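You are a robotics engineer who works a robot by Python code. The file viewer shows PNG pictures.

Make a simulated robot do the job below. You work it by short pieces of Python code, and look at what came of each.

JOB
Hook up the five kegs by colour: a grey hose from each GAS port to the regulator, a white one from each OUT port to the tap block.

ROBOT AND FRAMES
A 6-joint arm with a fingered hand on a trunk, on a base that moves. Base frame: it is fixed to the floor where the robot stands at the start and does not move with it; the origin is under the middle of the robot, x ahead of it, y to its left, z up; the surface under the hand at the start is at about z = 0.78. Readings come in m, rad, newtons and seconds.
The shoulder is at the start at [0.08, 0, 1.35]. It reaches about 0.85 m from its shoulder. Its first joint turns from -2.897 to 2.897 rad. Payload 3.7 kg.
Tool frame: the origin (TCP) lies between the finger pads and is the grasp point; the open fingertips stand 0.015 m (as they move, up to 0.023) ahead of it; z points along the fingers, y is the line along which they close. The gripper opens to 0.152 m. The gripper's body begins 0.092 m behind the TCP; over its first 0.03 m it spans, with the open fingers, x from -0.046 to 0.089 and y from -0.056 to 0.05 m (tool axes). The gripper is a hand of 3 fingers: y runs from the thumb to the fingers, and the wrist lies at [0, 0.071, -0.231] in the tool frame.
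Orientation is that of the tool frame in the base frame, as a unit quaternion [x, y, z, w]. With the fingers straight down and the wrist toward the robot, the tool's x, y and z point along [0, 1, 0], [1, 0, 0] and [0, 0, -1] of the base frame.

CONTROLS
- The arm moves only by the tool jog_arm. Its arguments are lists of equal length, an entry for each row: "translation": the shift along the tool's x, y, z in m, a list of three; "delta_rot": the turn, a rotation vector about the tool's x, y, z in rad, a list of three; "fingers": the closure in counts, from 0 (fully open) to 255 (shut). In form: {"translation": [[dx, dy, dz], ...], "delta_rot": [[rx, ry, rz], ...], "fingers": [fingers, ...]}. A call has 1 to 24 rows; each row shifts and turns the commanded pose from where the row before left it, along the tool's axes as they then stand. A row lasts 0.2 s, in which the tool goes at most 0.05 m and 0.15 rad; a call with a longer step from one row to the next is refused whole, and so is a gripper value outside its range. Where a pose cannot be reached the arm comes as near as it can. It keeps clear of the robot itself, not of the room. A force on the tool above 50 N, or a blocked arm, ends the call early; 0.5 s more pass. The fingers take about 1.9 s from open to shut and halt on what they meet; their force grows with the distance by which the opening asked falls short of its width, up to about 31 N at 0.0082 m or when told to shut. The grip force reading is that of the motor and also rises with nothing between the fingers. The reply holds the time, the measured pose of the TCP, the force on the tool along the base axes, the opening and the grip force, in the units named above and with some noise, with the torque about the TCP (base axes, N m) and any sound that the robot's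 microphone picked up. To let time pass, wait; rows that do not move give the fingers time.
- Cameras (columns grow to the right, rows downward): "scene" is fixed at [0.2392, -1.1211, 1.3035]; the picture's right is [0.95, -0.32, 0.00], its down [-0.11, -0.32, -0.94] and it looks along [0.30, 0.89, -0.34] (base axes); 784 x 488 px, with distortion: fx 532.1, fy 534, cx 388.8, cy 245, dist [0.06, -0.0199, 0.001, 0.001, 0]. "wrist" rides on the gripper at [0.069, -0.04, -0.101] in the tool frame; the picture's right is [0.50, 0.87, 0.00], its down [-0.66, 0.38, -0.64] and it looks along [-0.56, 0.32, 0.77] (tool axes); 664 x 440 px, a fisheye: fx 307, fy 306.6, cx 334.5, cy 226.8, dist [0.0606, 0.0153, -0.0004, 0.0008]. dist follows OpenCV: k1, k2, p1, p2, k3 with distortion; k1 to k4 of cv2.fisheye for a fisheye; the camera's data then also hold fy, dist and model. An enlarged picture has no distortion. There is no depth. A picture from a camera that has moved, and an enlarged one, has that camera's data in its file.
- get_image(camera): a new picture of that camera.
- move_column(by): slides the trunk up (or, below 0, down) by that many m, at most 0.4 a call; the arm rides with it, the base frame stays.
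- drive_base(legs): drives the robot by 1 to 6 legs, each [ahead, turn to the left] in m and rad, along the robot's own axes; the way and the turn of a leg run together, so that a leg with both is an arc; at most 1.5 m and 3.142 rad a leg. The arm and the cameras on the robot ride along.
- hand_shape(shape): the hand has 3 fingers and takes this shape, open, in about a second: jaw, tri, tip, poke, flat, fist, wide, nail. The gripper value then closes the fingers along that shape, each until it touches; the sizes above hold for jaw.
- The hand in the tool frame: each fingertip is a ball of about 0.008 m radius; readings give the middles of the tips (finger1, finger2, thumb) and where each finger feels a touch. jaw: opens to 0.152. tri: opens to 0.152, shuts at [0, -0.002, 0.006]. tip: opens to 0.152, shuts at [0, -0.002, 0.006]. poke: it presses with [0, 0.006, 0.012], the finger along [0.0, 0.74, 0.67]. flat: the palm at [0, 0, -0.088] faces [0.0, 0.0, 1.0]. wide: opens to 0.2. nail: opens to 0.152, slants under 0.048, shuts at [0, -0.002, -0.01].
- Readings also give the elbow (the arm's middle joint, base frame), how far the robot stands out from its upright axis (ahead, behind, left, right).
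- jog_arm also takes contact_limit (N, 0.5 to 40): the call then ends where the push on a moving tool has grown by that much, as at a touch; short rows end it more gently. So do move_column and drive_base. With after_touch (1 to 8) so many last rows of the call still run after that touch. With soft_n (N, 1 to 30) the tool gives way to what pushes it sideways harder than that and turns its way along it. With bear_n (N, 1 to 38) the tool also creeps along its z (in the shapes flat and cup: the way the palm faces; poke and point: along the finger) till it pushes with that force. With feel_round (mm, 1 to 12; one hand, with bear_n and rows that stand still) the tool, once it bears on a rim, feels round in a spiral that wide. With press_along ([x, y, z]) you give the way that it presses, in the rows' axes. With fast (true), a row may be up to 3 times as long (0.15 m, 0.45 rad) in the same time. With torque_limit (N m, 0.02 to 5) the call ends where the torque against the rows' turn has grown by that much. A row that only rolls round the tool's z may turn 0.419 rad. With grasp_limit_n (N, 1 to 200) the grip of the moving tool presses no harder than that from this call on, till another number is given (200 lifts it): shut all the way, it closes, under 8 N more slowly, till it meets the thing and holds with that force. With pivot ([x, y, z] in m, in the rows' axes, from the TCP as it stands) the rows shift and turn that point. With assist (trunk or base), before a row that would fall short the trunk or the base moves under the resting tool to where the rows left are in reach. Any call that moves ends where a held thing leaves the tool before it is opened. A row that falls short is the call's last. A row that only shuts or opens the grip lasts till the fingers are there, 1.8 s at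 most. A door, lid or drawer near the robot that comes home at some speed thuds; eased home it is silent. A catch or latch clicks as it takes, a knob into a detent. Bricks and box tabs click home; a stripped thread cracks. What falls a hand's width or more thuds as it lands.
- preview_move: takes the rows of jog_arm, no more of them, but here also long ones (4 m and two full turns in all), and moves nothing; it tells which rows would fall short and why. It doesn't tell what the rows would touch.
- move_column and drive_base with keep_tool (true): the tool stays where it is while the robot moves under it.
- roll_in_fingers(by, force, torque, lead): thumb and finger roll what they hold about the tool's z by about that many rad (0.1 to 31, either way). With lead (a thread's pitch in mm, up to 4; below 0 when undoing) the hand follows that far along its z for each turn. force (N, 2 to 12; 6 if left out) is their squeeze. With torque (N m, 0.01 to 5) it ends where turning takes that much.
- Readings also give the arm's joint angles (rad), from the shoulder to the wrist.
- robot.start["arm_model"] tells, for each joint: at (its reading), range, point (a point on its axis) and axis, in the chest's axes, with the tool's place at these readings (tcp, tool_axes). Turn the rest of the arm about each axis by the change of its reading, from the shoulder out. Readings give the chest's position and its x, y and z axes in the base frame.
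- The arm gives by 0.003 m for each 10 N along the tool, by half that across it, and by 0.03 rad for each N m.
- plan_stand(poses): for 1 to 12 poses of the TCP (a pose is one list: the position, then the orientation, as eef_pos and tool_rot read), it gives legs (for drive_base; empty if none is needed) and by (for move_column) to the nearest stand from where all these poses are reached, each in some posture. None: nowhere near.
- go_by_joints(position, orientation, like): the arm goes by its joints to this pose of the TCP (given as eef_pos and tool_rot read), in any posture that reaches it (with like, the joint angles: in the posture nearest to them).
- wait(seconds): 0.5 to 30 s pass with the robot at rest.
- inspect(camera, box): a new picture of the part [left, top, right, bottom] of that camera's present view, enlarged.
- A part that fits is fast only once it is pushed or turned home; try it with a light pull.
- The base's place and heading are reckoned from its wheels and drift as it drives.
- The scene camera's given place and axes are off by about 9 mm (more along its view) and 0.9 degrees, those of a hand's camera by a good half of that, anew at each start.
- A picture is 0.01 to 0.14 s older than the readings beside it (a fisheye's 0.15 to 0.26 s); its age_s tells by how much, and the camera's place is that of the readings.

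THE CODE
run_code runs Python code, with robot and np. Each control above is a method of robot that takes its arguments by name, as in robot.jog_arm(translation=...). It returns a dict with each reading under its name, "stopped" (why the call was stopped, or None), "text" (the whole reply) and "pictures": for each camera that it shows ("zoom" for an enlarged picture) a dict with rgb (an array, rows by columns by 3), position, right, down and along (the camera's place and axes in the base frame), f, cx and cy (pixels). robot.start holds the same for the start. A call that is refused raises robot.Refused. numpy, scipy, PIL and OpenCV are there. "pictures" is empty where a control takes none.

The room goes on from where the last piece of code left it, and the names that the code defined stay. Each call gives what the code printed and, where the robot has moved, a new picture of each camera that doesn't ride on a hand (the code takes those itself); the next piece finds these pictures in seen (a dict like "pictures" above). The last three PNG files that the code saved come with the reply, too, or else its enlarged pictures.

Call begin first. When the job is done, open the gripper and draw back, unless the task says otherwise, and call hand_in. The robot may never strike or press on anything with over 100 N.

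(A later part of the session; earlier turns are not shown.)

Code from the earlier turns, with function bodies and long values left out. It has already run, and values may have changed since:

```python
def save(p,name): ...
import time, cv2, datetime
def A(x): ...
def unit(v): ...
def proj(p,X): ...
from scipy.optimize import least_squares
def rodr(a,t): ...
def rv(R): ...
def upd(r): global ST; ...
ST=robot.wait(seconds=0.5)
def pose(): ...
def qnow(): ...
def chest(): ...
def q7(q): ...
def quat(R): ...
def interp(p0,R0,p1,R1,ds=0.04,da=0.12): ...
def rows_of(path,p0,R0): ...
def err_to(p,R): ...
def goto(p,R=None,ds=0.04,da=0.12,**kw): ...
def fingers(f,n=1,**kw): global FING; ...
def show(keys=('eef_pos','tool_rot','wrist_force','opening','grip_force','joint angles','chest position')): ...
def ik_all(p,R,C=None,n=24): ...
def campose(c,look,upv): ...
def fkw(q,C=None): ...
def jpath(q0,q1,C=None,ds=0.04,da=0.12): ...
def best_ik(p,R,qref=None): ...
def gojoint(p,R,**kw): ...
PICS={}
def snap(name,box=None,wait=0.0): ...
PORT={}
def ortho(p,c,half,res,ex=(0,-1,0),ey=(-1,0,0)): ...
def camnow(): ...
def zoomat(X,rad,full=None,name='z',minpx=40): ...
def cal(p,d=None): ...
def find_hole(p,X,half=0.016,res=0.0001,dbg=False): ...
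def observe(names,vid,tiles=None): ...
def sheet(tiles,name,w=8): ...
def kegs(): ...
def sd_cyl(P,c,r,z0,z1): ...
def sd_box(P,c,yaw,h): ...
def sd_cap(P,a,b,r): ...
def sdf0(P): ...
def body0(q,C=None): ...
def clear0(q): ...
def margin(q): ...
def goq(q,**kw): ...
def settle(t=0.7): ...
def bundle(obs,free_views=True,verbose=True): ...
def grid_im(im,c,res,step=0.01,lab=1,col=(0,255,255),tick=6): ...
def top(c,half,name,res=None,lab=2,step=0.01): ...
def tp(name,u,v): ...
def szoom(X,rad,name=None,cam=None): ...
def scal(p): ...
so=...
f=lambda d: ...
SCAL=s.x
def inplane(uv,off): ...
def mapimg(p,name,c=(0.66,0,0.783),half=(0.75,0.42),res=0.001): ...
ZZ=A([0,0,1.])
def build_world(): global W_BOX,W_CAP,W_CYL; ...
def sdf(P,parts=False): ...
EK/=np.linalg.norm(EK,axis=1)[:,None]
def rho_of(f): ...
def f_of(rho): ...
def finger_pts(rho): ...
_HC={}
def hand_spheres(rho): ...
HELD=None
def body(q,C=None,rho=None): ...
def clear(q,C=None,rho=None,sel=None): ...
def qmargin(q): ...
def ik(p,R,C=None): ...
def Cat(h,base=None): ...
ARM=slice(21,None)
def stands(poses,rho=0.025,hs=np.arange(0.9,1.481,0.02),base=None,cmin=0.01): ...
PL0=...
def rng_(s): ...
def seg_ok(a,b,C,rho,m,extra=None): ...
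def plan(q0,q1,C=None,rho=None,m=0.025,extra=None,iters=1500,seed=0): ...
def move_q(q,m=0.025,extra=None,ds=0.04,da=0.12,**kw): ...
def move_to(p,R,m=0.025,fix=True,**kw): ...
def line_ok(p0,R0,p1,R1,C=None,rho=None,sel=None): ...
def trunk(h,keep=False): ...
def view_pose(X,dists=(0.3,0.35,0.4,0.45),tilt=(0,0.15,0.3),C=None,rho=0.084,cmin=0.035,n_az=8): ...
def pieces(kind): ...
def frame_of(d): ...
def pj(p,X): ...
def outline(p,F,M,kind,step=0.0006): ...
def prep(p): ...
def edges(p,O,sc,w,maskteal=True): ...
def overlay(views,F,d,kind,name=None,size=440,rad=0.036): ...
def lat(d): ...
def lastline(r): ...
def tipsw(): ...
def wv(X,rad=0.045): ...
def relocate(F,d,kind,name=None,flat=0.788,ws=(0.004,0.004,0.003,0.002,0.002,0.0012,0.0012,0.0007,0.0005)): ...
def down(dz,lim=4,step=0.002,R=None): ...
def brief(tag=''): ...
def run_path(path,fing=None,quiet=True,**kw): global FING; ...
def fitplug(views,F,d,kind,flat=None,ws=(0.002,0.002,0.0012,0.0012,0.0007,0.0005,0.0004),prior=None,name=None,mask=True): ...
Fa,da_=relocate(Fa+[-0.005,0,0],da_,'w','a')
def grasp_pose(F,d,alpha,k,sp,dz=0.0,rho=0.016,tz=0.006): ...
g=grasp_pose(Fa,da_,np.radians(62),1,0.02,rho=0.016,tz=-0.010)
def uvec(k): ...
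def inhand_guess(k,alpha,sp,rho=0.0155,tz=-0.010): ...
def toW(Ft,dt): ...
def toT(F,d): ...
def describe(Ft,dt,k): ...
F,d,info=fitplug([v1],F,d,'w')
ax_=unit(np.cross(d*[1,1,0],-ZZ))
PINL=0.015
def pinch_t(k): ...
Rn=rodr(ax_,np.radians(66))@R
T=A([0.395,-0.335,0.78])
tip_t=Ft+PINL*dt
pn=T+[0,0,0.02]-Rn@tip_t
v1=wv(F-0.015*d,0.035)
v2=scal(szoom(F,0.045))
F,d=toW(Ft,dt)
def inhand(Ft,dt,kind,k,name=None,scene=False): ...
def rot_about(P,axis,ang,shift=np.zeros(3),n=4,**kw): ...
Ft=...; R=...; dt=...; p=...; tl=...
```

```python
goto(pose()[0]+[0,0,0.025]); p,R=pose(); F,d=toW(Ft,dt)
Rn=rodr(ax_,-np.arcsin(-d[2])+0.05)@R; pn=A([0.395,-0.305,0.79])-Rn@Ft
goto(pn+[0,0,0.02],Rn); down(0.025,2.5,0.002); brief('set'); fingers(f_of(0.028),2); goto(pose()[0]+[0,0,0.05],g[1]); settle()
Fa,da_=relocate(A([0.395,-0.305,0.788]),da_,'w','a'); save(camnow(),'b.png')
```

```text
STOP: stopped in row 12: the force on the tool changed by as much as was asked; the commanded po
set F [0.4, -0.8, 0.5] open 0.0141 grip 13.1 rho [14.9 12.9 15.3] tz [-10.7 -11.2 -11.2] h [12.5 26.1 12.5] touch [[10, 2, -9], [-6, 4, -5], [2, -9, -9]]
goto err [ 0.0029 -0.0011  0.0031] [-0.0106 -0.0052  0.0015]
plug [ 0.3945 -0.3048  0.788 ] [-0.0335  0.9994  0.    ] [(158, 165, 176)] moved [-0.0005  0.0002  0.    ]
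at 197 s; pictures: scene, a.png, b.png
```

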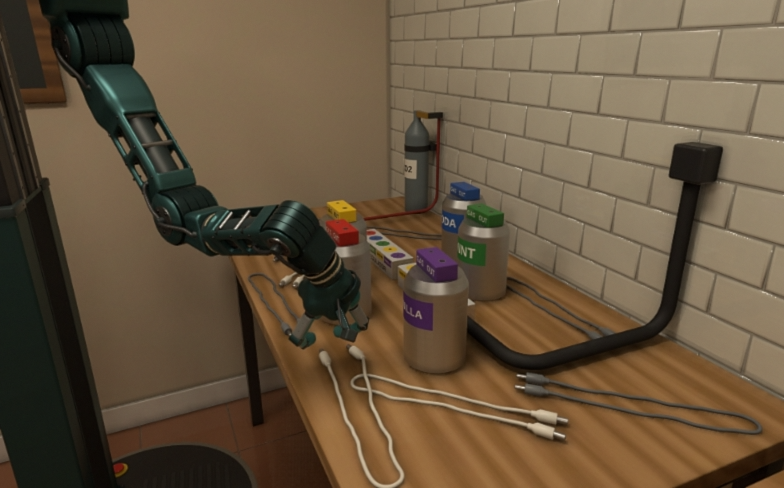

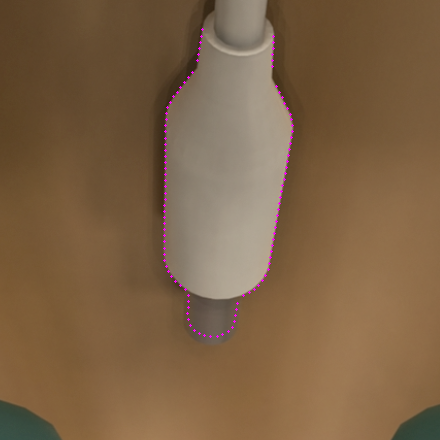

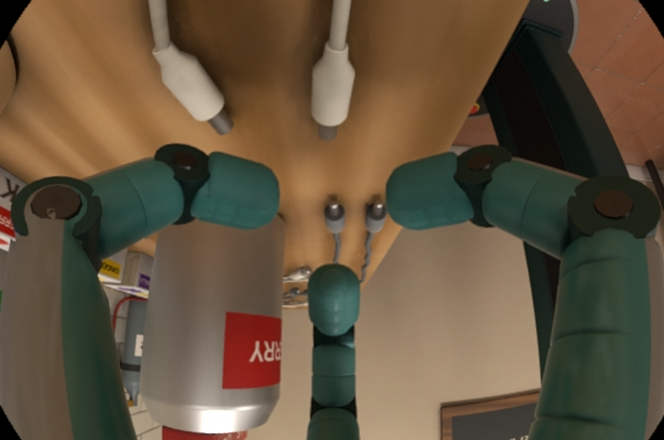

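```python
def pieces(kind):
    rp=0.0041 if kind=='w' else 0.00275
    return [[(-0.015,rp-0.0006),(-0.0143,rp),(0,rp)],[(0,0.0074),(0.0007,0.008),(0.0243,0.008),(0.0302,0.0046)],[(0.0302,0.0046),(0.0365,0.004)]]
goto(pose()[0]+[0,0,0.02]); upd(robot.hand_shape(shape='jaw')); FING=0
def precise(p,R,tol=0.0005,n=3):
    for i in range(n):
        e,w=err_to(p,R)
        if np.linalg.norm(e)<tol and np.linalg.norm(w)<0.008: break
        goto(p,R); 
    return err_to(p,R)
def trypick(F,d,al,k,sp,rho_c,rho0,force,tz=0.006,lim=3.5):
    g=grasp_pose(F,d,np.radians(al),k,sp,rho=rho_c,tz=tz); fingers(f_of(rho0),1,grasp_limit_n=force)
    goto(g[0]+[0,0,0.035],g[1]); goto(g[0]+[0,0,0.012],g[1],ds=0.008); print('err',precise(g[0]+[0,0,0.012],g[1]))
    run_path(interp(*pose(),g[0]+[0,0,-0.004],g[1],0.001),contact_limit=lim); brief('down'); print('err',err_to(*g))
    return g
g=trypick(Fa,da_,50,1,0.0335,0.012,0.016,5)
tl=[snap('x',[200,100,470,340])['rgb']]
fingers(255,1,grasp_limit_n=5); settle(); brief('shut')
tl.append(snap('x',[200,100,470,340])['rgb']); t2=[szoom(Fa,0.05)['rgb']]
goto(pose()[0]+[0,0,0.04],ds=0.004); settle(); brief('lift')
tl.append(snap('x',[200,100,470,340])['rgb']); t2.append(szoom(Fa+[0,0,0.02],0.05)['rgb'])
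sheet([cv2.resize(t,(500,500)) for t in tl],'a.png',3); sheet(t2,'b.png',2)
```

```text
err (array([-0.0001,  0.0001,  0.0004]), array([ 0.0011, -0.0004, -0.004 ]))
STOP: stopped in row 11: the force on the tool changed by as much as was asked; the commanded po
down F [0.1, 0.0, 1.8] open 0.0162 grip 0.0 rho [17.1 16.8 14.6] tz [5.9 5.3 5.5] h [ 9.  26.1 10.5] touch [None, None, [5, -16, 15]]
err (array([-0.0003, -0.0005, -0.0029]), array([0.0016, 0.0039, 0.0052]))
shut F [-0.58, -0.97, 6.31] open 0.0071 grip 5.0 rho [11.4 10.5  9.2] tz [5.8 6.1 5.5] h [14.  23.9 14.5] touch [[8, 0, 9], [-7, 6, 15], [3, -5, 9]]
STOP: stopped in row 5: the held thing left the tool; the commanded pose is now the measured one
goto err [0.     0.0022 0.0335] [ 0.0023 -0.0026 -0.0028]
lift F [0.14, 0.14, 0.15] open 0.0002 grip 4.5 rho [8.  7.6 7.4] tz [6.4 8.4 7. ] h [20.7 26.7 20.5] touch []
at 210 s; pictures: scene, a.png, b.png
```

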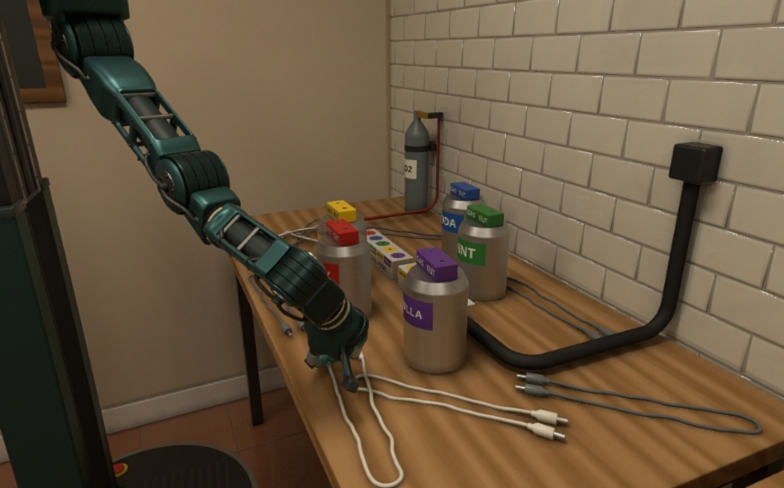

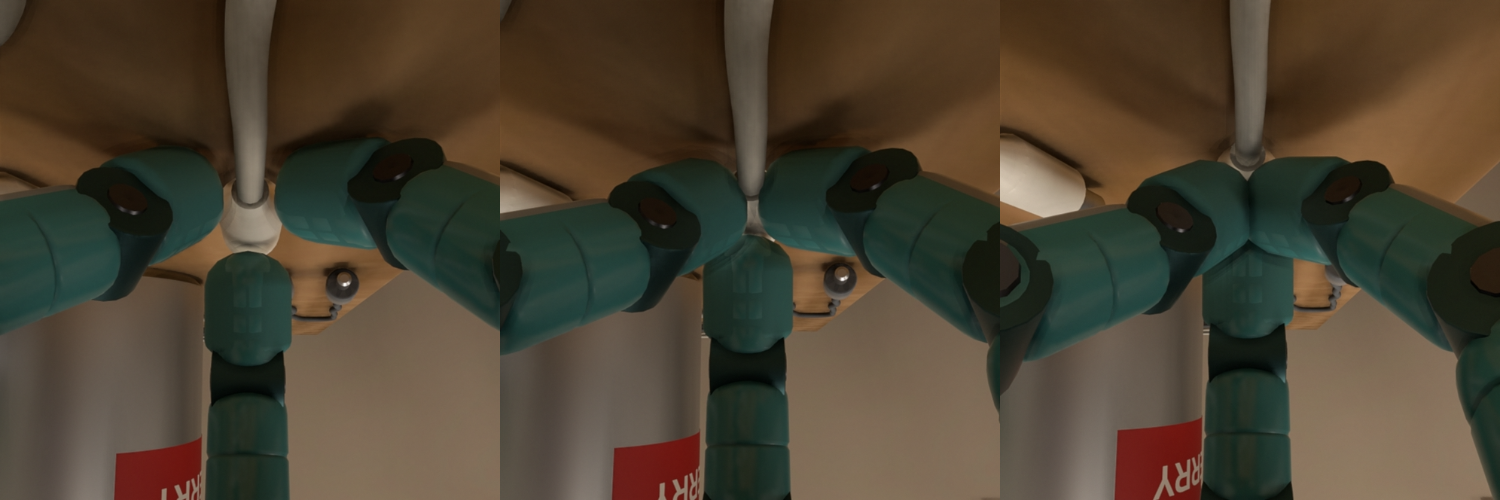

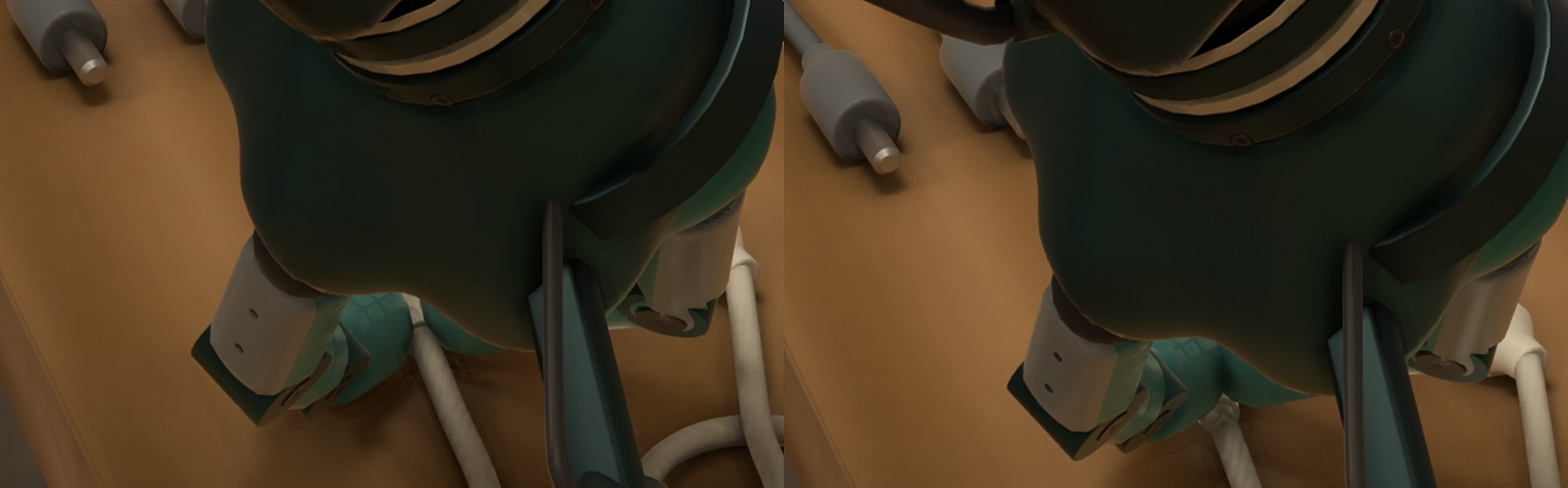

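```python
SHAPE='jaw'
def set_shape(s):
    global SHAPE,FING
    if s!=SHAPE: upd(robot.hand_shape(shape=s)); SHAPE=s; FING=0
RH=grasp_pose(Fa,da_,np.radians(60),1,0.02)[1]
def hover(F,d):
    g=grasp_pose(F,d,np.radians(60),1,0.02); goto(pose()[0]*[1,1,0]+[0,0,max(pose()[0][2],g[0][2]+0.04)]); goto(g[0]+[0,0,0.065],g[1]); settle()
def experiment(shape,al,sp,force=5,pre=0.002,rho0=0.0195,lift=0.035):
    global Fa,da_
    fingers(max(0,min(FING,f_of(0.028))),1); hover(Fa,da_); set_shape(shape); Fa,da_=relocate(Fa,da_,'w')
    tz=0.006 if shape=='jaw' else -0.010
    g=trypick(Fa,da_,al,1,sp,0.016,rho0,force,tz=tz)
    goto(pose()[0]+[0,0,-pre],g[1],ds=0.001); brief('pre')
    fingers(255,1,grasp_limit_n=force); settle(0.5); brief('shut')
    r=goto(pose()[0]+[0,0,lift],ds=0.003); settle(); brief('lift')
    if ST['opening']<0.004: return None
    Ft,dt=inhand_guess(1,np.radians(al-5),sp,tz=tz); Ft=Ft+A([0,0,0.002])
    return inhand(Ft,dt,'w',1)
def laydown(Ft,dt,Fw=None,dw=None):
    p,R=pose(); F,d=toW(Ft,dt); ax=unit(np.cross(d*[1,1,0],-ZZ)); Rn=rodr(ax,-np.arcsin(-d[2])+0.05)@R
    # keep the hand's own tilt at 35 deg or steeper
    el=np.arcsin(-Rn[2,2])
    if el<np.radians(38): Rn=rodr(ax,np.radians(38)-el)@Rn
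    Fw=A([0.40,-0.30,0.79]) if Fw is None else Fw
    goto(Fw-Rn@Ft+[0,0,0.02],Rn); down(0.025,2.5,0.002); fingers(f_of(0.028),2); return A([Fw[0],Fw[1],0.788]),unit(d*[1,1,0])
res=experiment('jaw',45,0.021)
if res: sheet(res[2],'a.png',2)
```

```text
plug [ 0.3947 -0.3005  0.788 ] [-0.0087  1.      0.    ] [(148, 171, 181)] moved [0.0003 0.0043 0.    ]
err (array([-0.0013,  0.0003, -0.0022]), array([-0.0022,  0.0102, -0.0029]))
STOP: stopped in row 17: the force on the tool changed by as much as was asked; the commanded po
down F [0.1, 0.0, 2.6] open 0.0226 grip 0.1 rho [19.6 19.3 19. ] tz [5.8 5.7 6.4] h [10.9 31.3 10.5] touch [None, None, [5, -21, 15]]
err (array([ 0.0011, -0.0018, -0.0038]), array([ 0.0016, -0.0035,  0.0051]))
pre F [0.9, 0.8, 6.1] open 0.0221 grip 0.0 rho [19.6 19.3 19. ] tz [5.8 5.7 6.4] h [10.7 31.1 10.5] touch [None, None, [5, -21, 15]]
shut F [0.72, 0.68, 2.21] open 0.014 grip 5.6 rho [17.  10.2 14.9] tz [5.3 6.1 4.6] h [ 9.6 22.4 10.7] touch [[12, 4, 5], [-6, 4, 14], [4, -10, 5]]
STOP: stopped in row 7: the held thing left the tool; the commanded pose is now the measured one
goto err [0.0005 0.0012 0.0203] [-0.0013  0.0009  0.0023]
lift F [0.05, 0.05, -0.03] open 0.0001 grip 5.1 rho [8.5 5.3 9.3] tz [7.7 7.2 7.6] h [25.4 32.6 25.6] touch []
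at 228 s; pictures: scene, 472_zoom.png
```

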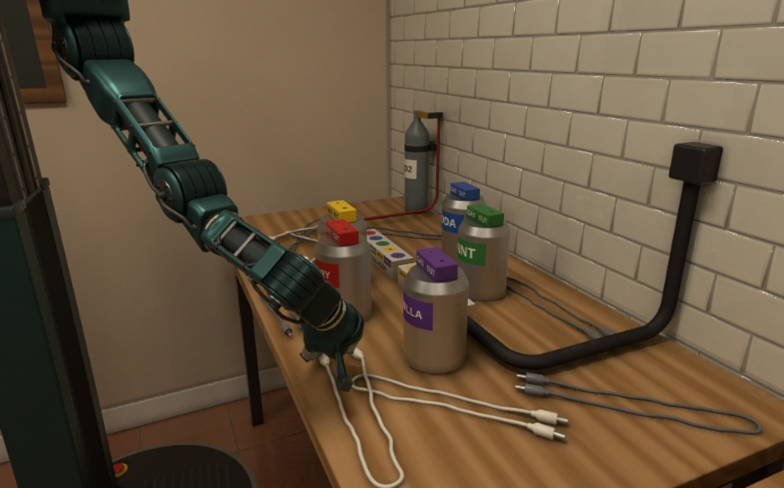

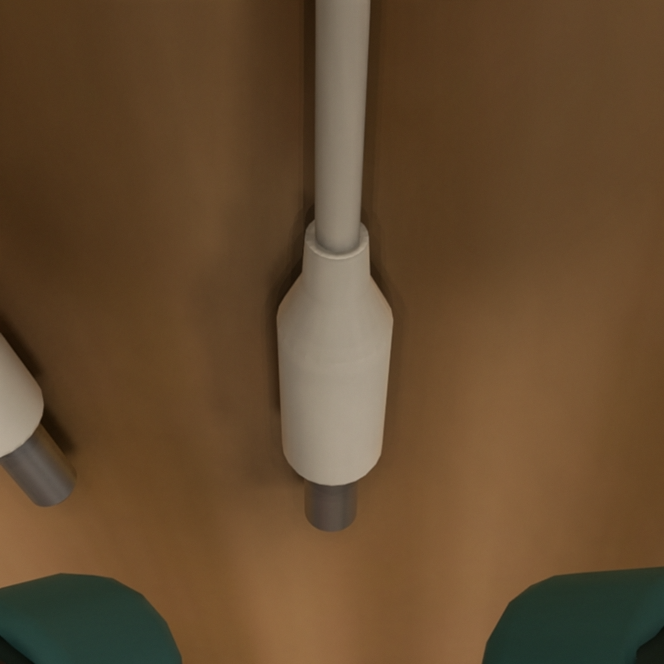

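```python
res=experiment('nail',52,0.022)
if res: sheet(res[2],'a.png',2)
```

```text
plug [ 0.3928 -0.3038  0.788 ] [-0.0196  0.9998  0.    ] [(178, 188, 192)] moved [-0.002  -0.0033  0.    ]
err (array([ 0.0029,  0.0007, -0.0015]), array([ 0.0012,  0.0013, -0.0021]))
STOP: stopped in row 11: the force on the tool changed by as much as was asked; the commanded po
down F [0.5, -0.6, 0.8] open 0.0233 grip 0.0 rho [19.3 19.6 20. ] tz [-10.   -9.9 -10.9] h [12.4 30.  12.8] touch [[41, 18, -9], None, None]
err (array([ 0.0007,  0.0014, -0.0052]), array([ 0.0009,  0.0007, -0.0004]))
pre F [0.2, 1.1, 5.2] open 0.0231 grip 0.1 rho [19.3 19.6 20. ] tz [-10.   -9.9 -10.9] h [12.2 29.8 12.6] touch [[41, 18, -9], None, [5, -44, -9]]
shut F [-1.0, 0.17, 5.01] open 0.0145 grip 5.0 rho [16.4 11.7 15.6] tz [-10.8 -12.7  -9.7] h [13.4 27.  13.2] touch [[12, 1, -4], [-5, 3, -5], [5, -12, -5]]
lift F [0.3, -0.14, -0.04] open 0.014 grip 3.0 rho [16.4 13.8 15.6] tz [-10.8 -10.3  -9.7] h [46.2 59.2 45.9] touch [[12, 2, -4], [-6, 4, -2], [5, -12, -5]]
[(46, 57, 90)] alpha 57.7 side -3.1  sp 32.2  axis offset from pinch (u,v,z) mm [-4.5  1.3  7.2]
at 248 s; pictures: scene, a.png
```

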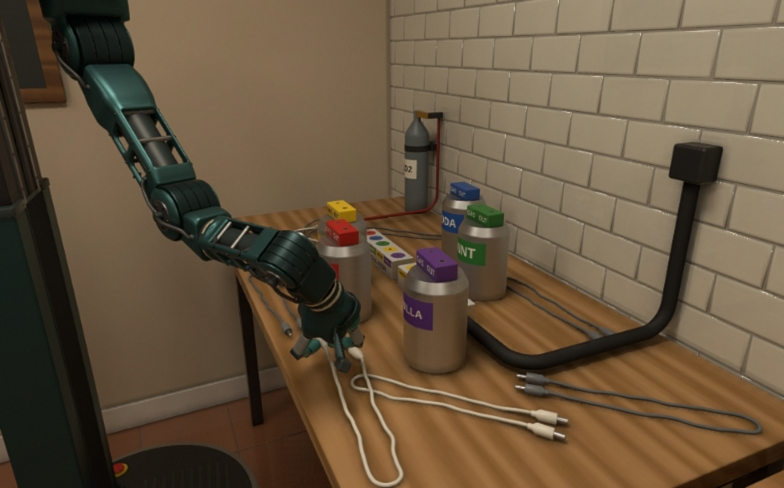

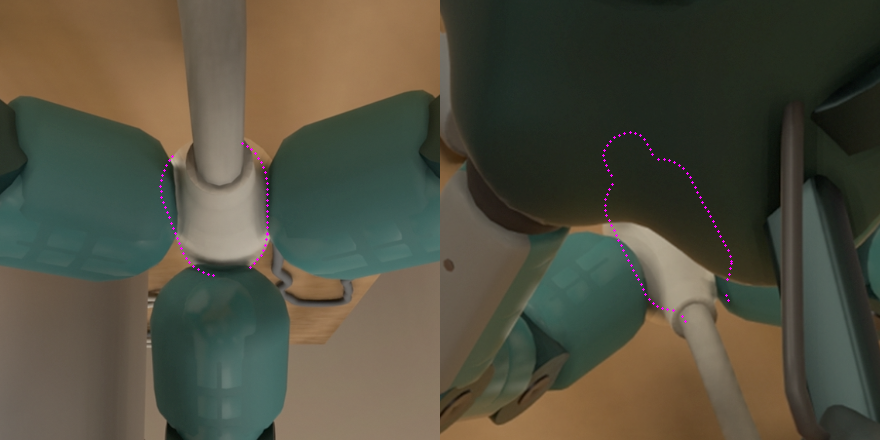

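```python
tl=[]
for n in (10,18,31):
    r=fingers(255,4,grasp_limit_n=n); settle(1.0); brief(str(n)); tl.append(snap('x',[220,120,450,340])['rgb'])
    if ST['opening']<0.004: break
sheet([cv2.resize(t,(500,500)) for t in tl],'a.png',3)
if ST['opening']>0.004:
    p,R=pose(); Rn=rodr(ZZ,np.radians(-55))@rodr(A([-1.,0,0]),np.radians(45))@R; pn=A([0.42,-0.37,0.85]); print(line_ok(p,R,pn,Rn,rho=0.016),ik(pn,Rn))
```

```text
10 F [0.17, 0.05, -0.09] open 0.0132 grip 7.4 rho [16.4 11.6 15.4] tz [-10.8 -11.5 -10.7] h [46.2 58.8 46.5] touch [[12, 2, -3], [-5, 3, -4], [5, -10, -4]]
18 F [-0.31, -0.09, 0.01] open 0.0125 grip 12.6 rho [16.4  9.2 15.4] tz [-10.8 -10.2 -10.7] h [46.2 56.3 46.5] touch [[12, 2, -4], [-2, 3, -4], [5, -10, -5]]
31 F [0.21, -0.02, -0.1] open 0.0107 grip 21.6 rho [16.4  8.5 15. ] tz [-10.8 -11.1 -11. ] h [46.2 56.6 46.8] touch [[12, 2, -4], [-2, 2, -5], [4, -10, -4]]
(np.float64(0.0249), np.float64(-0.19)) [ 0.6742  0.5185  1.4034 -0.5821 -1.4298 -2.4541]
at 255 s; pictures: scene, a.png
```

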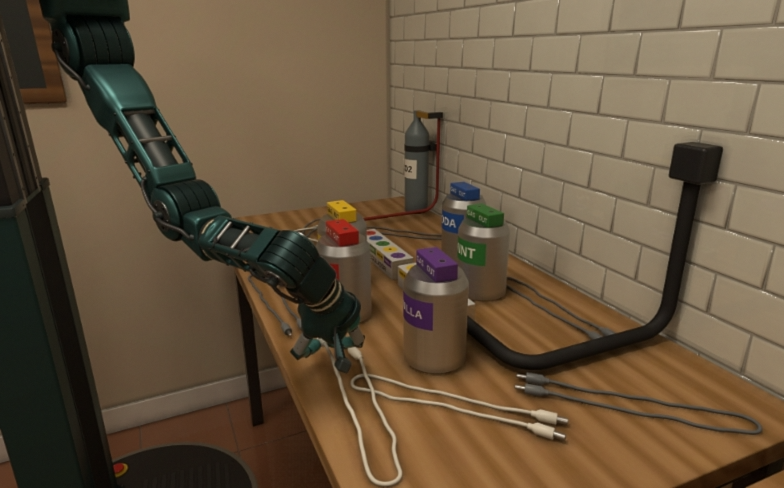

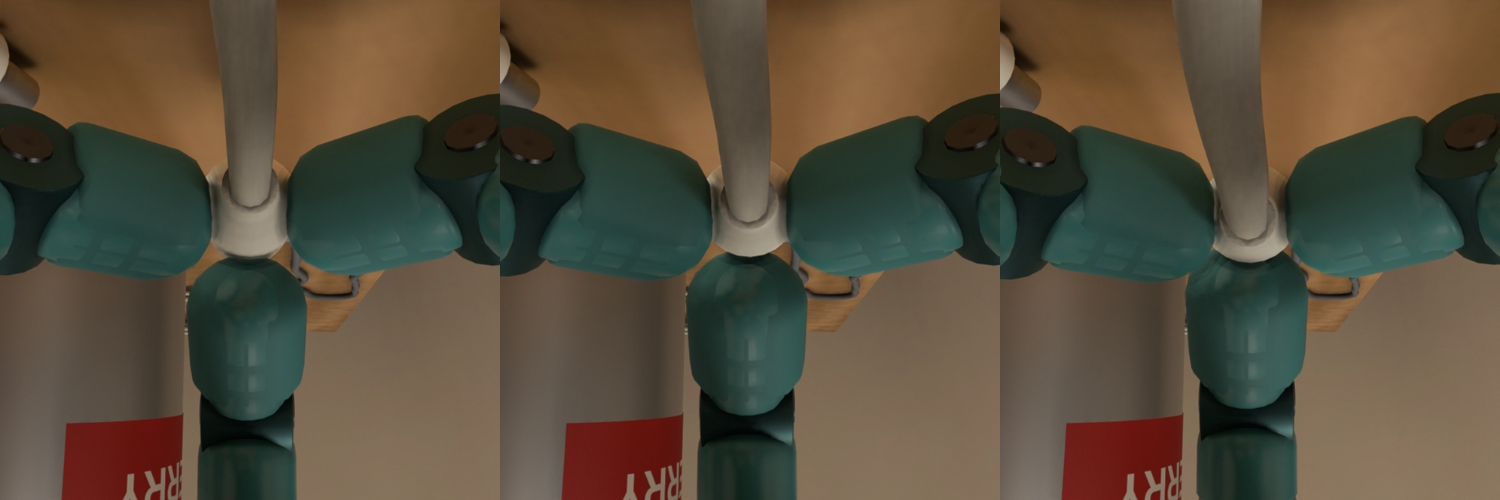

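```python
p,R=pose(); Rn=rodr(ZZ,np.radians(60))@rodr(A([-1.,0,0]),np.radians(45))@R; pn=A([0.42,-0.37,0.86]); print(line_ok(p,R,pn,Rn,rho=0.016),ik(pn,Rn))
assert min(line_ok(p,R,pn,Rn,rho=0.016))>0
goto(pn,Rn); settle(1.0); brief('side')
Ft,dt=inhand_guess(1,np.radians(32),0.02); Ft=Ft+A([0,0,0.005]); F,d=toW(Ft,dt)
v1=wv(F-0.01*d,0.04); v2=scal(szoom(F-0.01*d,0.05,'b')); overlay([v1,v2],F,d,'w','a')
```

```text
(np.float64(0.0249), np.float64(0.122)) [ 0.9891  0.5535  1.3797  0.7527 -1.7234  1.7733]
side F [0.14, -0.16, -0.13] open 0.011 grip 21.2 rho [16.4  8.7 15. ] tz [-10.8 -10.7 -11. ] h [92.  89.7 91.7] touch [[12, 2, -4], [-4, 3, -4], [4, -10, -4]]
at 259 s; pictures: scene, b.png, a.png
```

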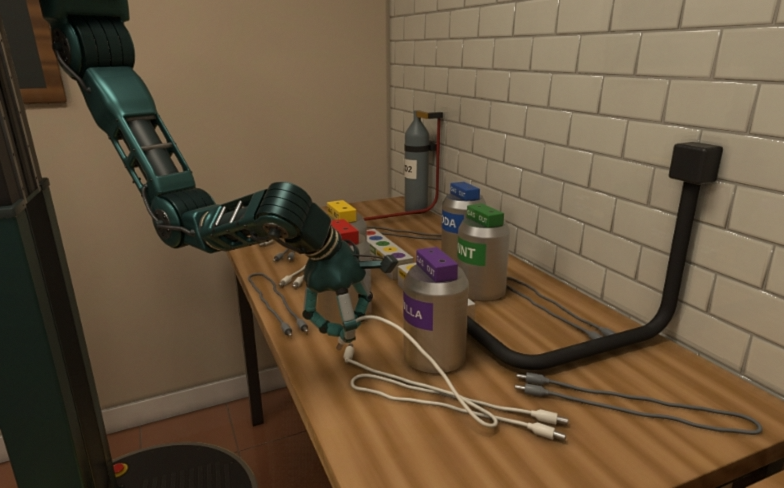

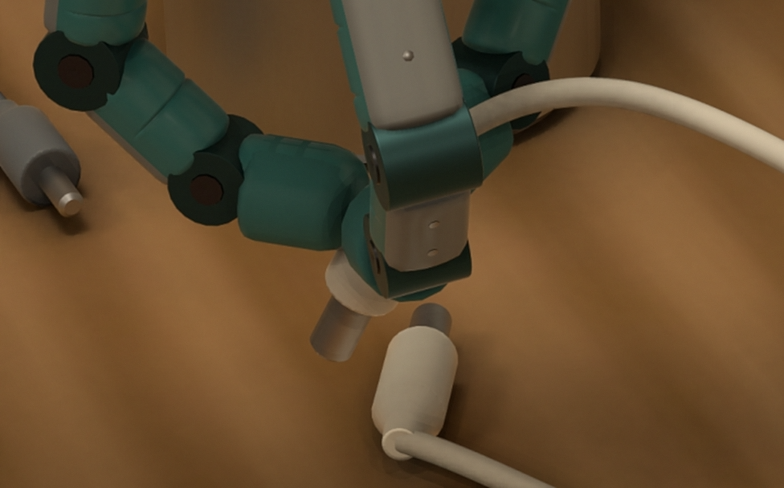

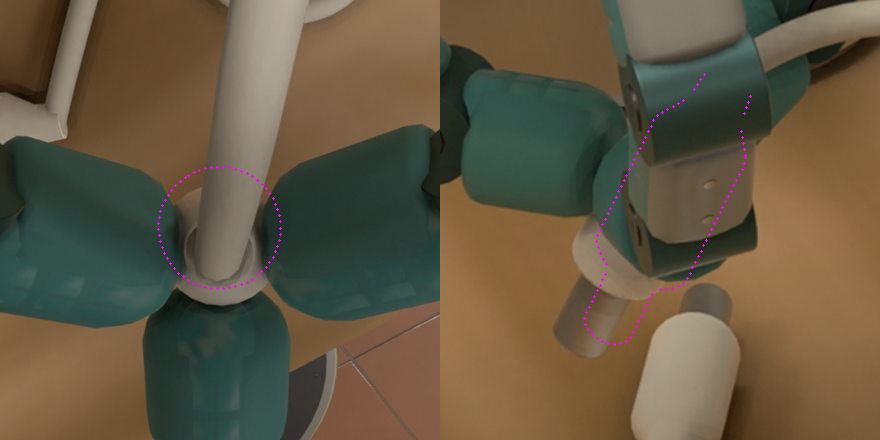

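```python
def tp0(c,res,u,v,n=800): return A(c)+A([-(v-(n-1)/2)*res,-(u-(n-1)/2)*res,0])
KN=[]
c=(0.69,-0.585,0.788); F=tp0(c,0.000125,424,458); KN.append((F,unit(F-tp0(c,0.000125,236,682)),'w'))
c=(0.725,-0.48,0.788); F=tp0(c,0.000125,428,618); KN.append((F,unit(F-tp0(c,0.000125,601,384)),'g'))
full=camnow(); save(full,'b.png')
for n in ('G3a','G3b'): print(n,proj(cal(full),np.r_[PL0[n][0],0.788]))
tl=[]
for F,d,k in KN+[(np.r_[PL0[n][0],0.788],unit(np.r_[PL0[n][1],0]),'g') for n in('G3a','G3b')]:
    v=scal(szoom(F,0.04)); tl+=overlay([v],F,d,k)
sheet(tl,'a.png',4)
```

```text
G3a [[176.3772 297.5352]]
G3b [[205.5833 320.4379]]
at 259 s; pictures: b.png, a.png
```

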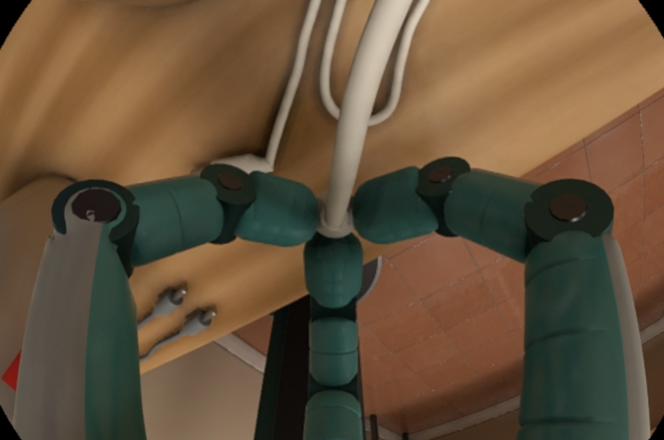

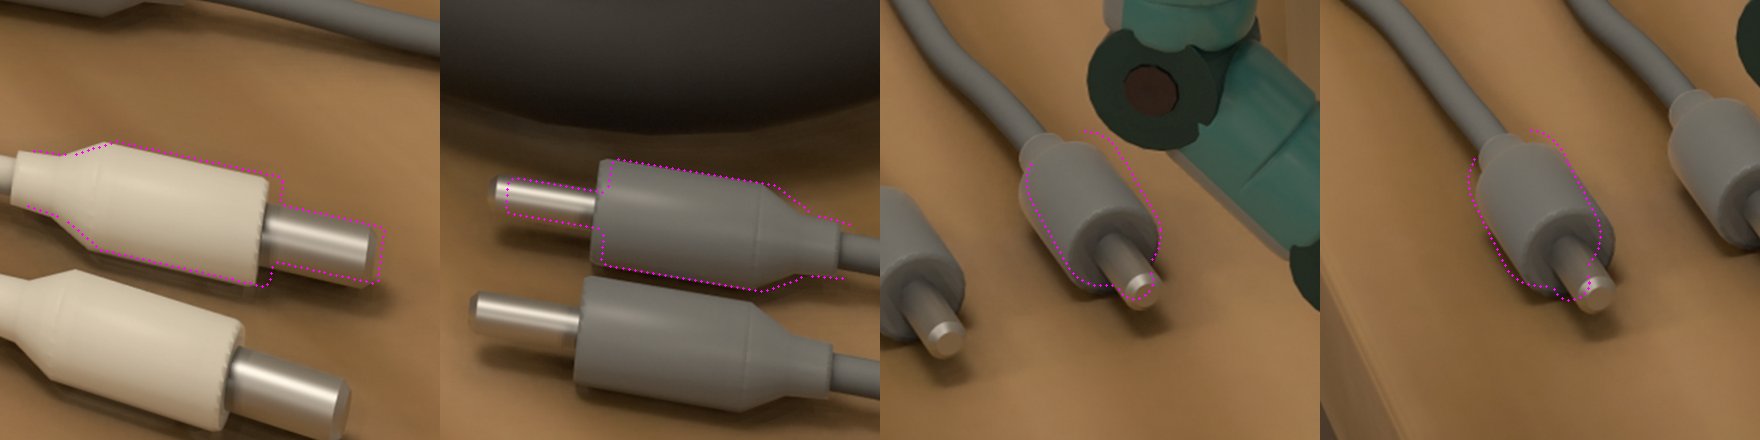

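```python
for n in('G3a','G3b'):
    F,d=relocate(np.r_[PL0[n][0],0.788],unit(np.r_[PL0[n][1],0]),'g'); KN.append((F,d,'g')); PL0[n]=(F[:2],d[:2])
def shift2d(v,F,d,k):
    v=dict(v); M=frame_of(d)
    for w in (0.004,0.003,0.002,0.002,0.001,0.001,0.0005,0.0005):
        O,sc=outline(v,F,M,k); t,ok=edges(v,O,sc,w)
        s=least_squares(lambda x:O[ok,5:7]@x-t[ok],[0,0],loss='cauchy',f_scale=max(0.6,w*sc/4)); v['cx']+=s.x[0]; v['cy']+=s.x[1]
    return v
SO=[(PICS[a],PORT[k],A(uv),1.0) for a,k,uv in so]; tl=[]
for F,d,k in KN:
    z=szoom(F,0.04); v=shift2d(scal(z),F,d,k); tl+=overlay([v],F,d,k); X=F-0.01*d; SO.append((z,X,pj(v,X[None])[0],1.5))
f=lambda x:np.concatenate([(proj(cal(z,x),X)[0]-uv)*w/z['f']*3000 for z,X,uv,w in SO])
s=least_squares(f,SCAL,x_scale=0.001); print(s.x,np.round(f(s.x),1)); SCAL=s.x
sheet(tl,'a.png',4)
F,d=toW(Ft,dt); v1=wv(F-0.01*d,0.04); v2=scal(szoom(F-0.01*d,0.05)); overlay([v1,v2],F,d,'w','b')
```

```text
plug [ 0.3787 -0.1923  0.788 ] [ 0.1519 -0.9884  0.    ] [(139, 158, 167)] moved [0.0007 0.0007 0.    ]
plug [ 0.3465 -0.1972  0.788 ] [ 0.146  -0.9893  0.    ] [(139, 162, 167)] moved [ 0.0025 -0.0012  0.    ]
[ 0.0116  0.0018 -0.0063 -0.0101 -0.0113  0.0084] [ 1.1  0.4  0.8  0.3  0.4  0.3  0.7  1.3  0.3  0.8 -2.2  1.2 -0.3 -0.  -1.   0.2 -1.9  0.6 -3.   0.   0.3  0.8 -0.2  0.3 -1.7  1.1 -1.7  1.3 -2.9  2.4 -3.2
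  3.1  0.4  0.5  3.4  0.2  3.4  1.3  1.6 -6.   0.3 -5.5]
at 259 s; pictures: a.png, b.png
```

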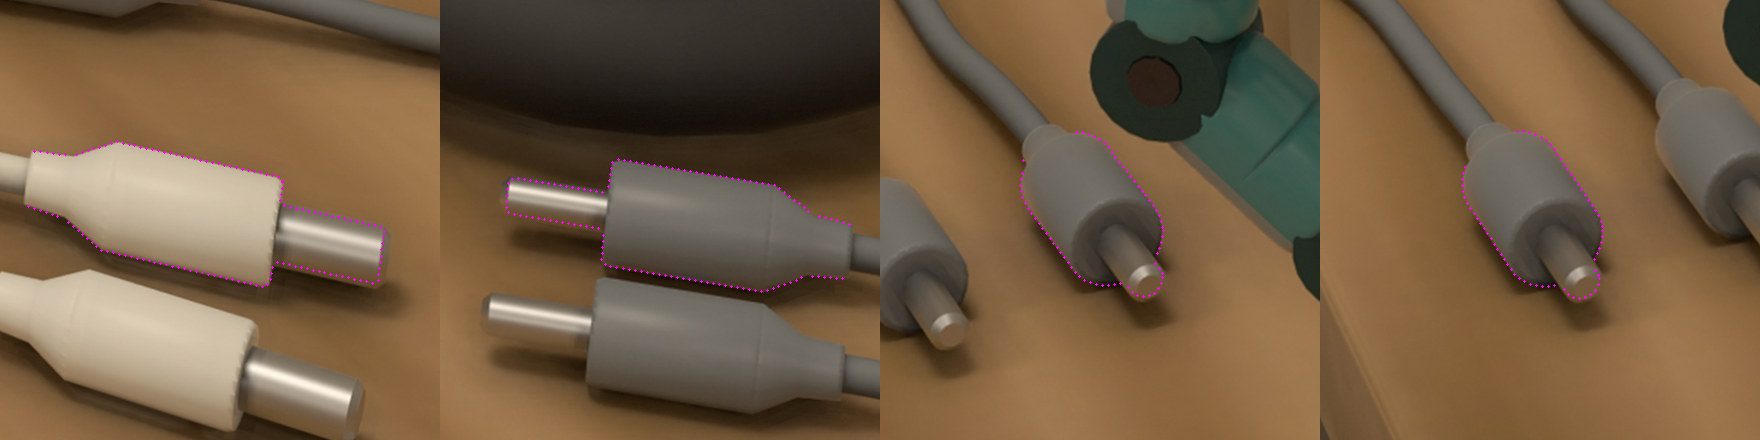

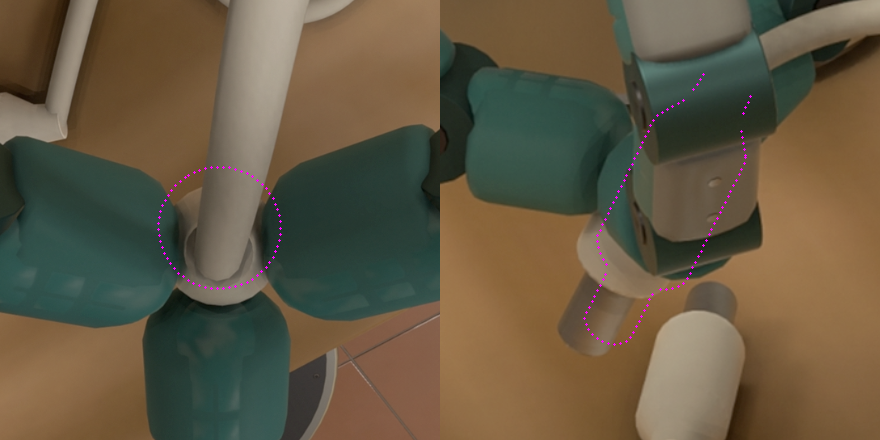

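```python
PINL=0.0155
def pieces(kind):
    rp=0.0041 if kind=='w' else 0.00275
    return [[(-PINL,rp-0.0007),(-PINL+0.0007,rp),(0,rp)],[(0,0.0074),(0.0007,0.008),(0.0243,0.008),(0.0302,0.0046)],[(0.0302,0.0046),(0.0365,0.004)]]
def in_tool(v,pr=None):
    p,R=pose() if pr is None else pr; q=dict(v); q['position']=R.T@(v['position']-p)
    for k in('right','down','along'): q[k]=R.T@v[k]
    return q
def unclick(v,F,d,uv,size=440,rad=0.036):
    sc=v['f']/np.linalg.norm(F-v['position']); c=pj(v,(F-0.008*A(d))[None])[0]; k=size/(2*rad*sc); return (A(uv)-size/2)/k+c
VS=[in_tool(v1),in_tool(v2)]
p,R=pose(); Rn=rodr(ZZ,np.radians(-50))@R; print(line_ok(p,R,p,Rn,rho=0.016)); goto(p,Rn); settle(1.0)
F,d=toW(Ft,dt); VS.append(in_tool(scal(szoom(F-0.01*d,0.05))))
overlay(VS,Ft,dt,'w','a')
```

```text
(np.float64(0.0445), np.float64(0.225))
at 262 s; pictures: scene, a.png
```

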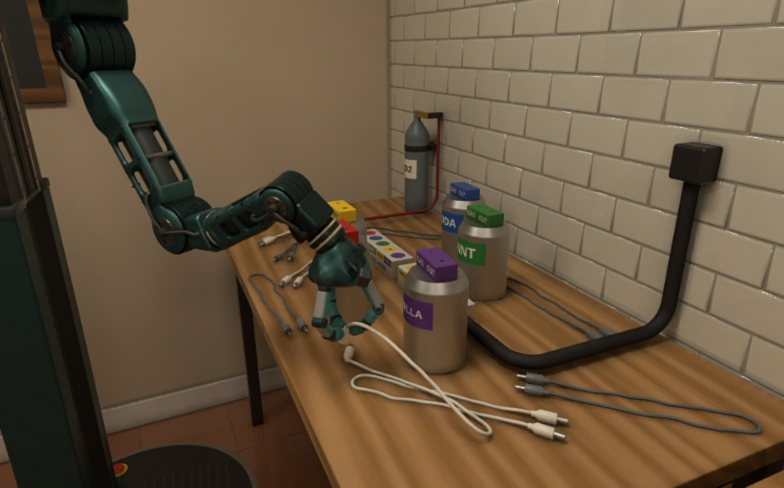

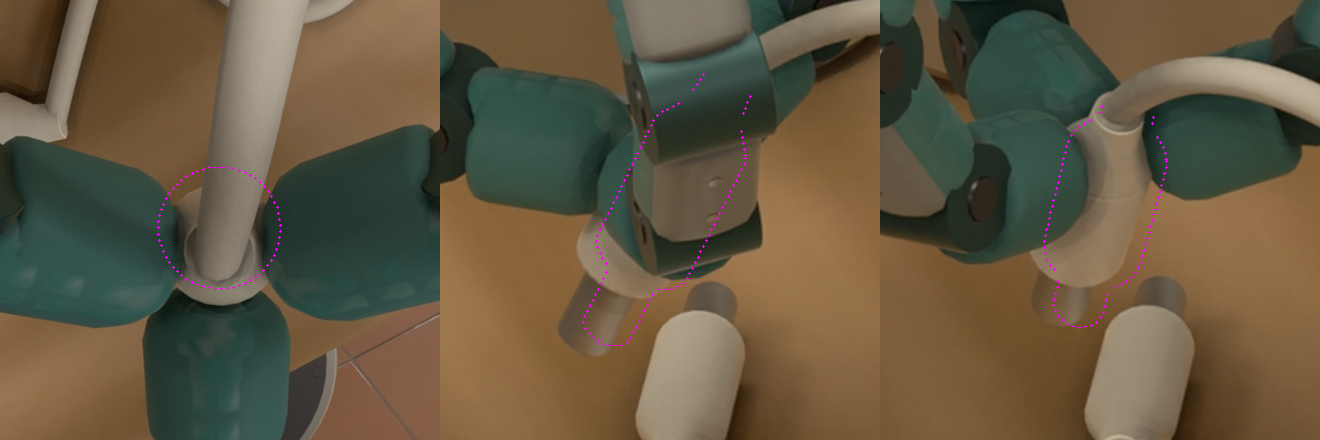

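```python
def multifit(VS,F,d,kind,n=10,sp=0.003,sa=0.12,name=None,prior=None,seed=0):
    rg=np.random.default_rng(seed); out=[]
    for i in range(n):
        F0=F+(rg.normal(size=3)*sp if i else 0); d0=unit(d+(rg.normal(size=3)*sa if i else 0))
        try: F1,d1,info=fitplug(VS,F0,d0,kind,ws=(0.003,0.002,0.0015,0.001,0.0007,0.0005),prior=prior)
        except Exception as e: continue
        out.append((sum(a[0] for a in info),F1,d1,info))
    out.sort(key=lambda o:-o[0])
    for o in out[:3]: print('  fit',o[0],o[1],o[2],o[3])
    if name: overlay(VS,out[0][1],out[0][2],kind,name)
    return out[0][1],out[0][2]
t0=time.time(); Ft,dt=multifit(VS,Ft+0.002*EK[1],dt,'w',name='a'); describe(Ft,dt,1); print(time.time()-t0)
```

```text
fit 168 [-0.0044  0.0044  0.0124] [-0.42    0.3158  0.8508] [(34, 45, 106), (68, 99, 173), (66, 79, 139)]
  fit 168 [-0.0044  0.0044  0.0124] [-0.4207  0.3149  0.8508] [(34, 45, 106), (72, 98, 173), (62, 79, 137)]
  fit 168 [-0.0044  0.0044  0.0124] [-0.4195  0.316   0.851 ] [(34, 45, 106), (70, 100, 173), (64, 79, 138)]
alpha 31.5 side -3.6  sp 26.9  axis offset from pinch (u,v,z) mm [-0.2  0.3  0.2]
10.033341646194458
at 262 s; pictures: a.png
```

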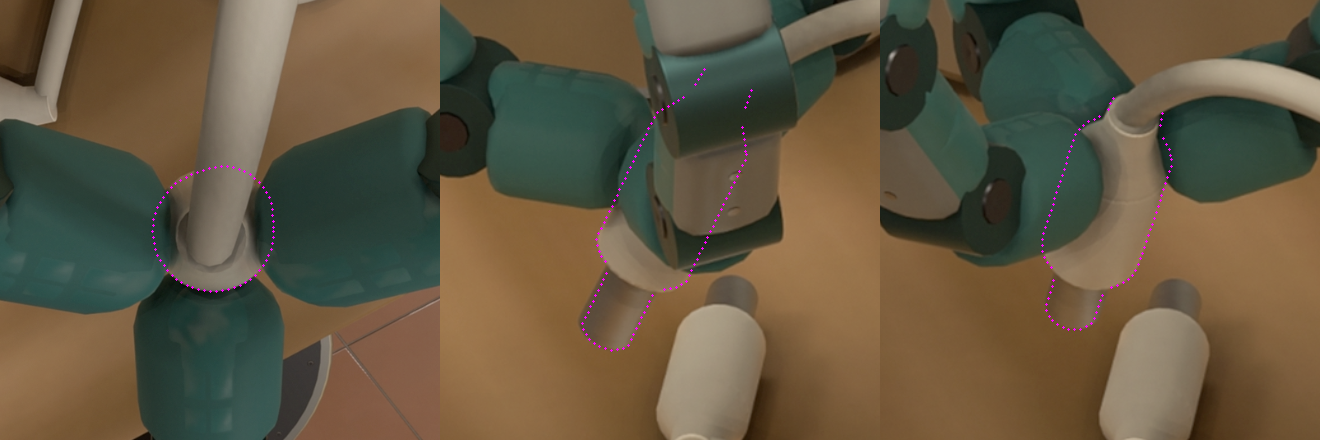

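```python
def finger_pts(rho):
    if SHAPE=='nail':
        a=np.interp(rho,[0.032,0.048],[1,0]); sl=np.radians(np.interp(rho,[0.02,0.084],[46,0])*(1-a)+73*a); tz=0.006-0.016*a
    else: sl=np.radians(np.interp(rho,[0.02,0.084],[46,0])); tz=0.006
    t=A([rho,tz]); dj=t+0.022*A([np.sin(sl),-np.cos(sl)]); b=A([0.039,-0.094])
    v=dj-b; L=min(np.linalg.norm(v),0.0879); a=(0.052**2-0.036**2+L*L)/(2*L); hh=np.sqrt(max(0.052**2-a*a,0)); e=v/np.linalg.norm(v)
    kn=b+a*e+hh*A([e[1],-e[0]])
    return [(t,0.008),((t+dj)/2,0.009),(dj,0.010),((dj+kn)/2,0.011),(kn,0.013),((2*kn+b)/3,0.013),((kn+2*b)/3,0.013)]
_HC.clear()
def ins_pose(P,Ft,dt,psi,up=0.0):
    # psi: world heading toward which the tool's body leans
    b=unit(-A([0,0,1.])+dt*dt[2]); h=A([np.cos(psi),np.sin(psi),0])
    R=np.stack([-ZZ,h,np.cross(-ZZ,h)],1)@np.stack([dt,b,np.cross(dt,b)],1).T
    return A(P)+up*ZZ-R@Ft,R
def nominal(k,al=31.5):
    return inhand_guess(k,np.radians(al),0.027,0.0157,-0.0107)
KN_=slice(3,None)
BIG=np.ones(40,bool)
def port_opts(name,Ft,dt,base=None,hs=np.arange(1.0,1.481,0.04),psis=np.radians(np.arange(-180,180,15)),cmin=0.012):
    out=[]
    for psi in psis:
        g=ins_pose(PORT[name],Ft,dt,psi,0.012); g2=(g[0]+[0,0,0.04],g[1]); g0=(g[0]-[0,0,0.012],g[1]); best=None
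        for h in hs:
            C=Cat(h,base); q=ik(*g0,C); q2=ik(*g2,C)
            if q is None or q2 is None: continue
            m=min(qmargin(q),qmargin(q2))
            if m<0.03: continue
            P,r=body(q,C,0.016); dd=sdf(P)-r; c=dd[21:].min(); cf=dd[:21].min()
            if c>cmin and cf>-0.004:
                sc=min(m,0.3)+min(c,0.06)*5
                if best is None or sc>best[0]: best=(sc,round(np.degrees(psi)),round(h,2),round(m,2),round(c,3),round(cf,3))
        if best: out.append(best)
    return out
for bx in (0.0,0.15):
    print('base',bx)
    for n in ['reg_red','reg_green','reg_yellow','reg_purple','tap_yellow','tap_blue','tap_purple','tap_red','tap_green','gas_blue','out_green','out_purple','gas_yellow','out_red']:
        print(n,' | '.join(' '.join(str(o[1]) for o in port_opts(n,*nominal(k),base=(bx,0,0),psis=np.radians(np.arange(-150,181,30)))) for k in range(3)))
```

```text
base 0.0
reg_red -150 -120 -60 150 180 | -120 90 120 150 180 | -150 -120 -90 -60 90 120 150 180
reg_green 150 | -120 90 120 150 | -150 -60 90 120 150 180
reg_yellow -90 | 90 120 | -60 60 90 120 150
reg_purple -90 | 90 120 | -90 -60 90 120
tap_yellow  | -150 90 | -90 90 120
tap_blue  | -150 90 | 90 120 150
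tap_purple -120 | 90 | -120 120 150 180
tap_red 150 | 90 120 180 | -150 120 150 180
tap_green 120 | 90 120 150 | 
gas_blue -150 |  | 
out_green -150 180 | 120 150 | 
out_purple -150 120 150 180 | 60 90 120 150 180 | 150 180
gas_yellow -150 -120 -90 -60 150 180 | -150 60 90 120 150 180 | -60 -30 30 60
out_red -150 -120 -90 120 150 180 | 30 60 90 120 150 180 | -90 -60 0 30
base 0.15
reg_red -150 -120 -60 -30 150 180 | -120 90 120 150 180 | -150 -120 -90 -60 -30 0 60 90 120 150 180
reg_green -60 150 | -120 60 90 120 150 | -150 -60 -30 30 60 90 120 150 180
reg_yellow -90 -60 | -120 60 90 120 | -60 -30 60 90 120 150
reg_purple -90 -60 | 60 90 120 | -90 -60 -30 30 90 120
tap_yellow  | -150 60 90 | -90 -60 60 90 120
tap_blue  | -150 60 90 | -90 -60 90 120 150
tap_purple -120 | 90 | -120 -90 -60 120 150 180
tap_red 120 150 | 90 120 180 | -150 120 150 180
tap_green 120 | 90 120 150 | 0 120 150 180
gas_blue -150 -90 150 180 | -150 90 120 150 180 | -150 120
out_green -150 -120 -90 120 150 180 | -150 60 90 120 150 180 | -150 -120 60 90 120 150 180
out_purple -150 -120 90 120 150 180 | 30 60 90 120 150 180 | -150 -120 -90 -30 0 30 60
gas_yellow -150 -120 -90 120 180 | 90 120 150 180 | 
out_red -150 -120 120 150 180 | 60 120 150 |
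at 262 s; pictures: none, as the robot has not moved
```

```python
def set_held(Ft,dt):
    global HELD
    HELD=None if Ft is None else A([np.r_[Ft+0.011*dt,0.005],np.r_[Ft-0.005*dt,0.009]])
set_held(None,None)
for o in port_opts('tap_green',Ft,dt,hs=np.arange(1.1,1.481,0.02),psis=np.radians(np.arange(80,181,10))): print(o)
def cart_ok(wps,C=None,rho=0.016):
    cur=pose(); out=[]
    for w in wps: out.append(line_ok(*cur,*w,C=C,rho=rho)); cur=w
    return out
```

```text
(np.float64(0.23343350106155936), 80, np.float64(1.2), np.float64(0.15), np.float64(0.016), np.float64(-0.002))
(np.float64(0.33986771997185744), 90, np.float64(1.26), np.float64(0.22), np.float64(0.023), np.float64(-0.002))
(np.float64(0.26073804309955156), 100, np.float64(1.32), np.float64(0.09), np.float64(0.035), np.float64(-0.002))
(np.float64(0.41674456058290554), 160, np.float64(1.34), np.float64(0.3), np.float64(0.023), np.float64(0.001))
(np.float64(0.3929478756802983), 170, np.float64(1.3), np.float64(0.37), np.float64(0.019), np.float64(0.002))
at 262 s; pictures: none, as the robot has not moved
```

```python
def worst(q,C=None,rho=0.016,sel=slice(None)):
    P,r=body(q,C,rho); D=sdf(P,True)-r[:,None]; D2=np.full_like(D,9); D2[sel]=D[sel]; i,j=np.unravel_index(D2.argmin(),D.shape); return int(i),int(j),round(float(D[i,j]),4)
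for ps in (90,110,130,150,170):
    g=ins_pose(PORT['tap_green'],Ft,dt,np.radians(ps),0.0)
    for h in (1.26,1.34):
        q=ik(*g,Cat(h))
        print(ps,h,q, None if q is None else (worst(q,Cat(h),sel=slice(0,21)),worst(q,Cat(h),sel=slice(21,None))))
print(len(W_BOX[0]),len(W_CYL),len(W_CAP))
```

```text
90 1.26 [ 0.1935  0.891   0.605  -0.9978 -0.8276 -2.415 ] ((9, 4, -0.0017), (37, 8, 0.023))
90 1.34 None None
110 1.26 [ 0.2688  0.6675  1.0535 -0.4824 -0.6985 -3.0918] ((9, 4, -0.0017), (37, 5, -0.0069))
110 1.34 [ 0.2688  0.7386  0.6052 -0.8782 -0.3981 -2.6353] ((9, 4, -0.0017), (38, 5, 0.0198))
130 1.26 [ 0.3788  0.5853  1.207   0.1658 -0.6964  2.4713] ((9, 4, -0.0017), (38, 5, -0.01))
130 1.34 [ 0.3788  0.6096  0.8571  0.2905 -0.3785  2.328 ] ((9, 4, -0.0017), (39, 5, -0.0022))
150 1.26 [ 0.4993  0.6015  1.1773  0.6969 -0.8831  1.8732] ((9, 4, -0.0014), (38, 5, -0.0076))
150 1.34 [ 0.4993  0.6323  0.8142  0.9521 -0.6545  1.5221] ((9, 4, -0.0013), (39, 5, 0.0038))
170 1.26 [ 0.5996  0.7197  0.953   1.0015 -1.1525  1.4368] ((8, 4, 0.0021), (21, 15, 0.0186))
170 1.34 None None
11 11 9
at 262 s; pictures: none, as the robot has not moved
```

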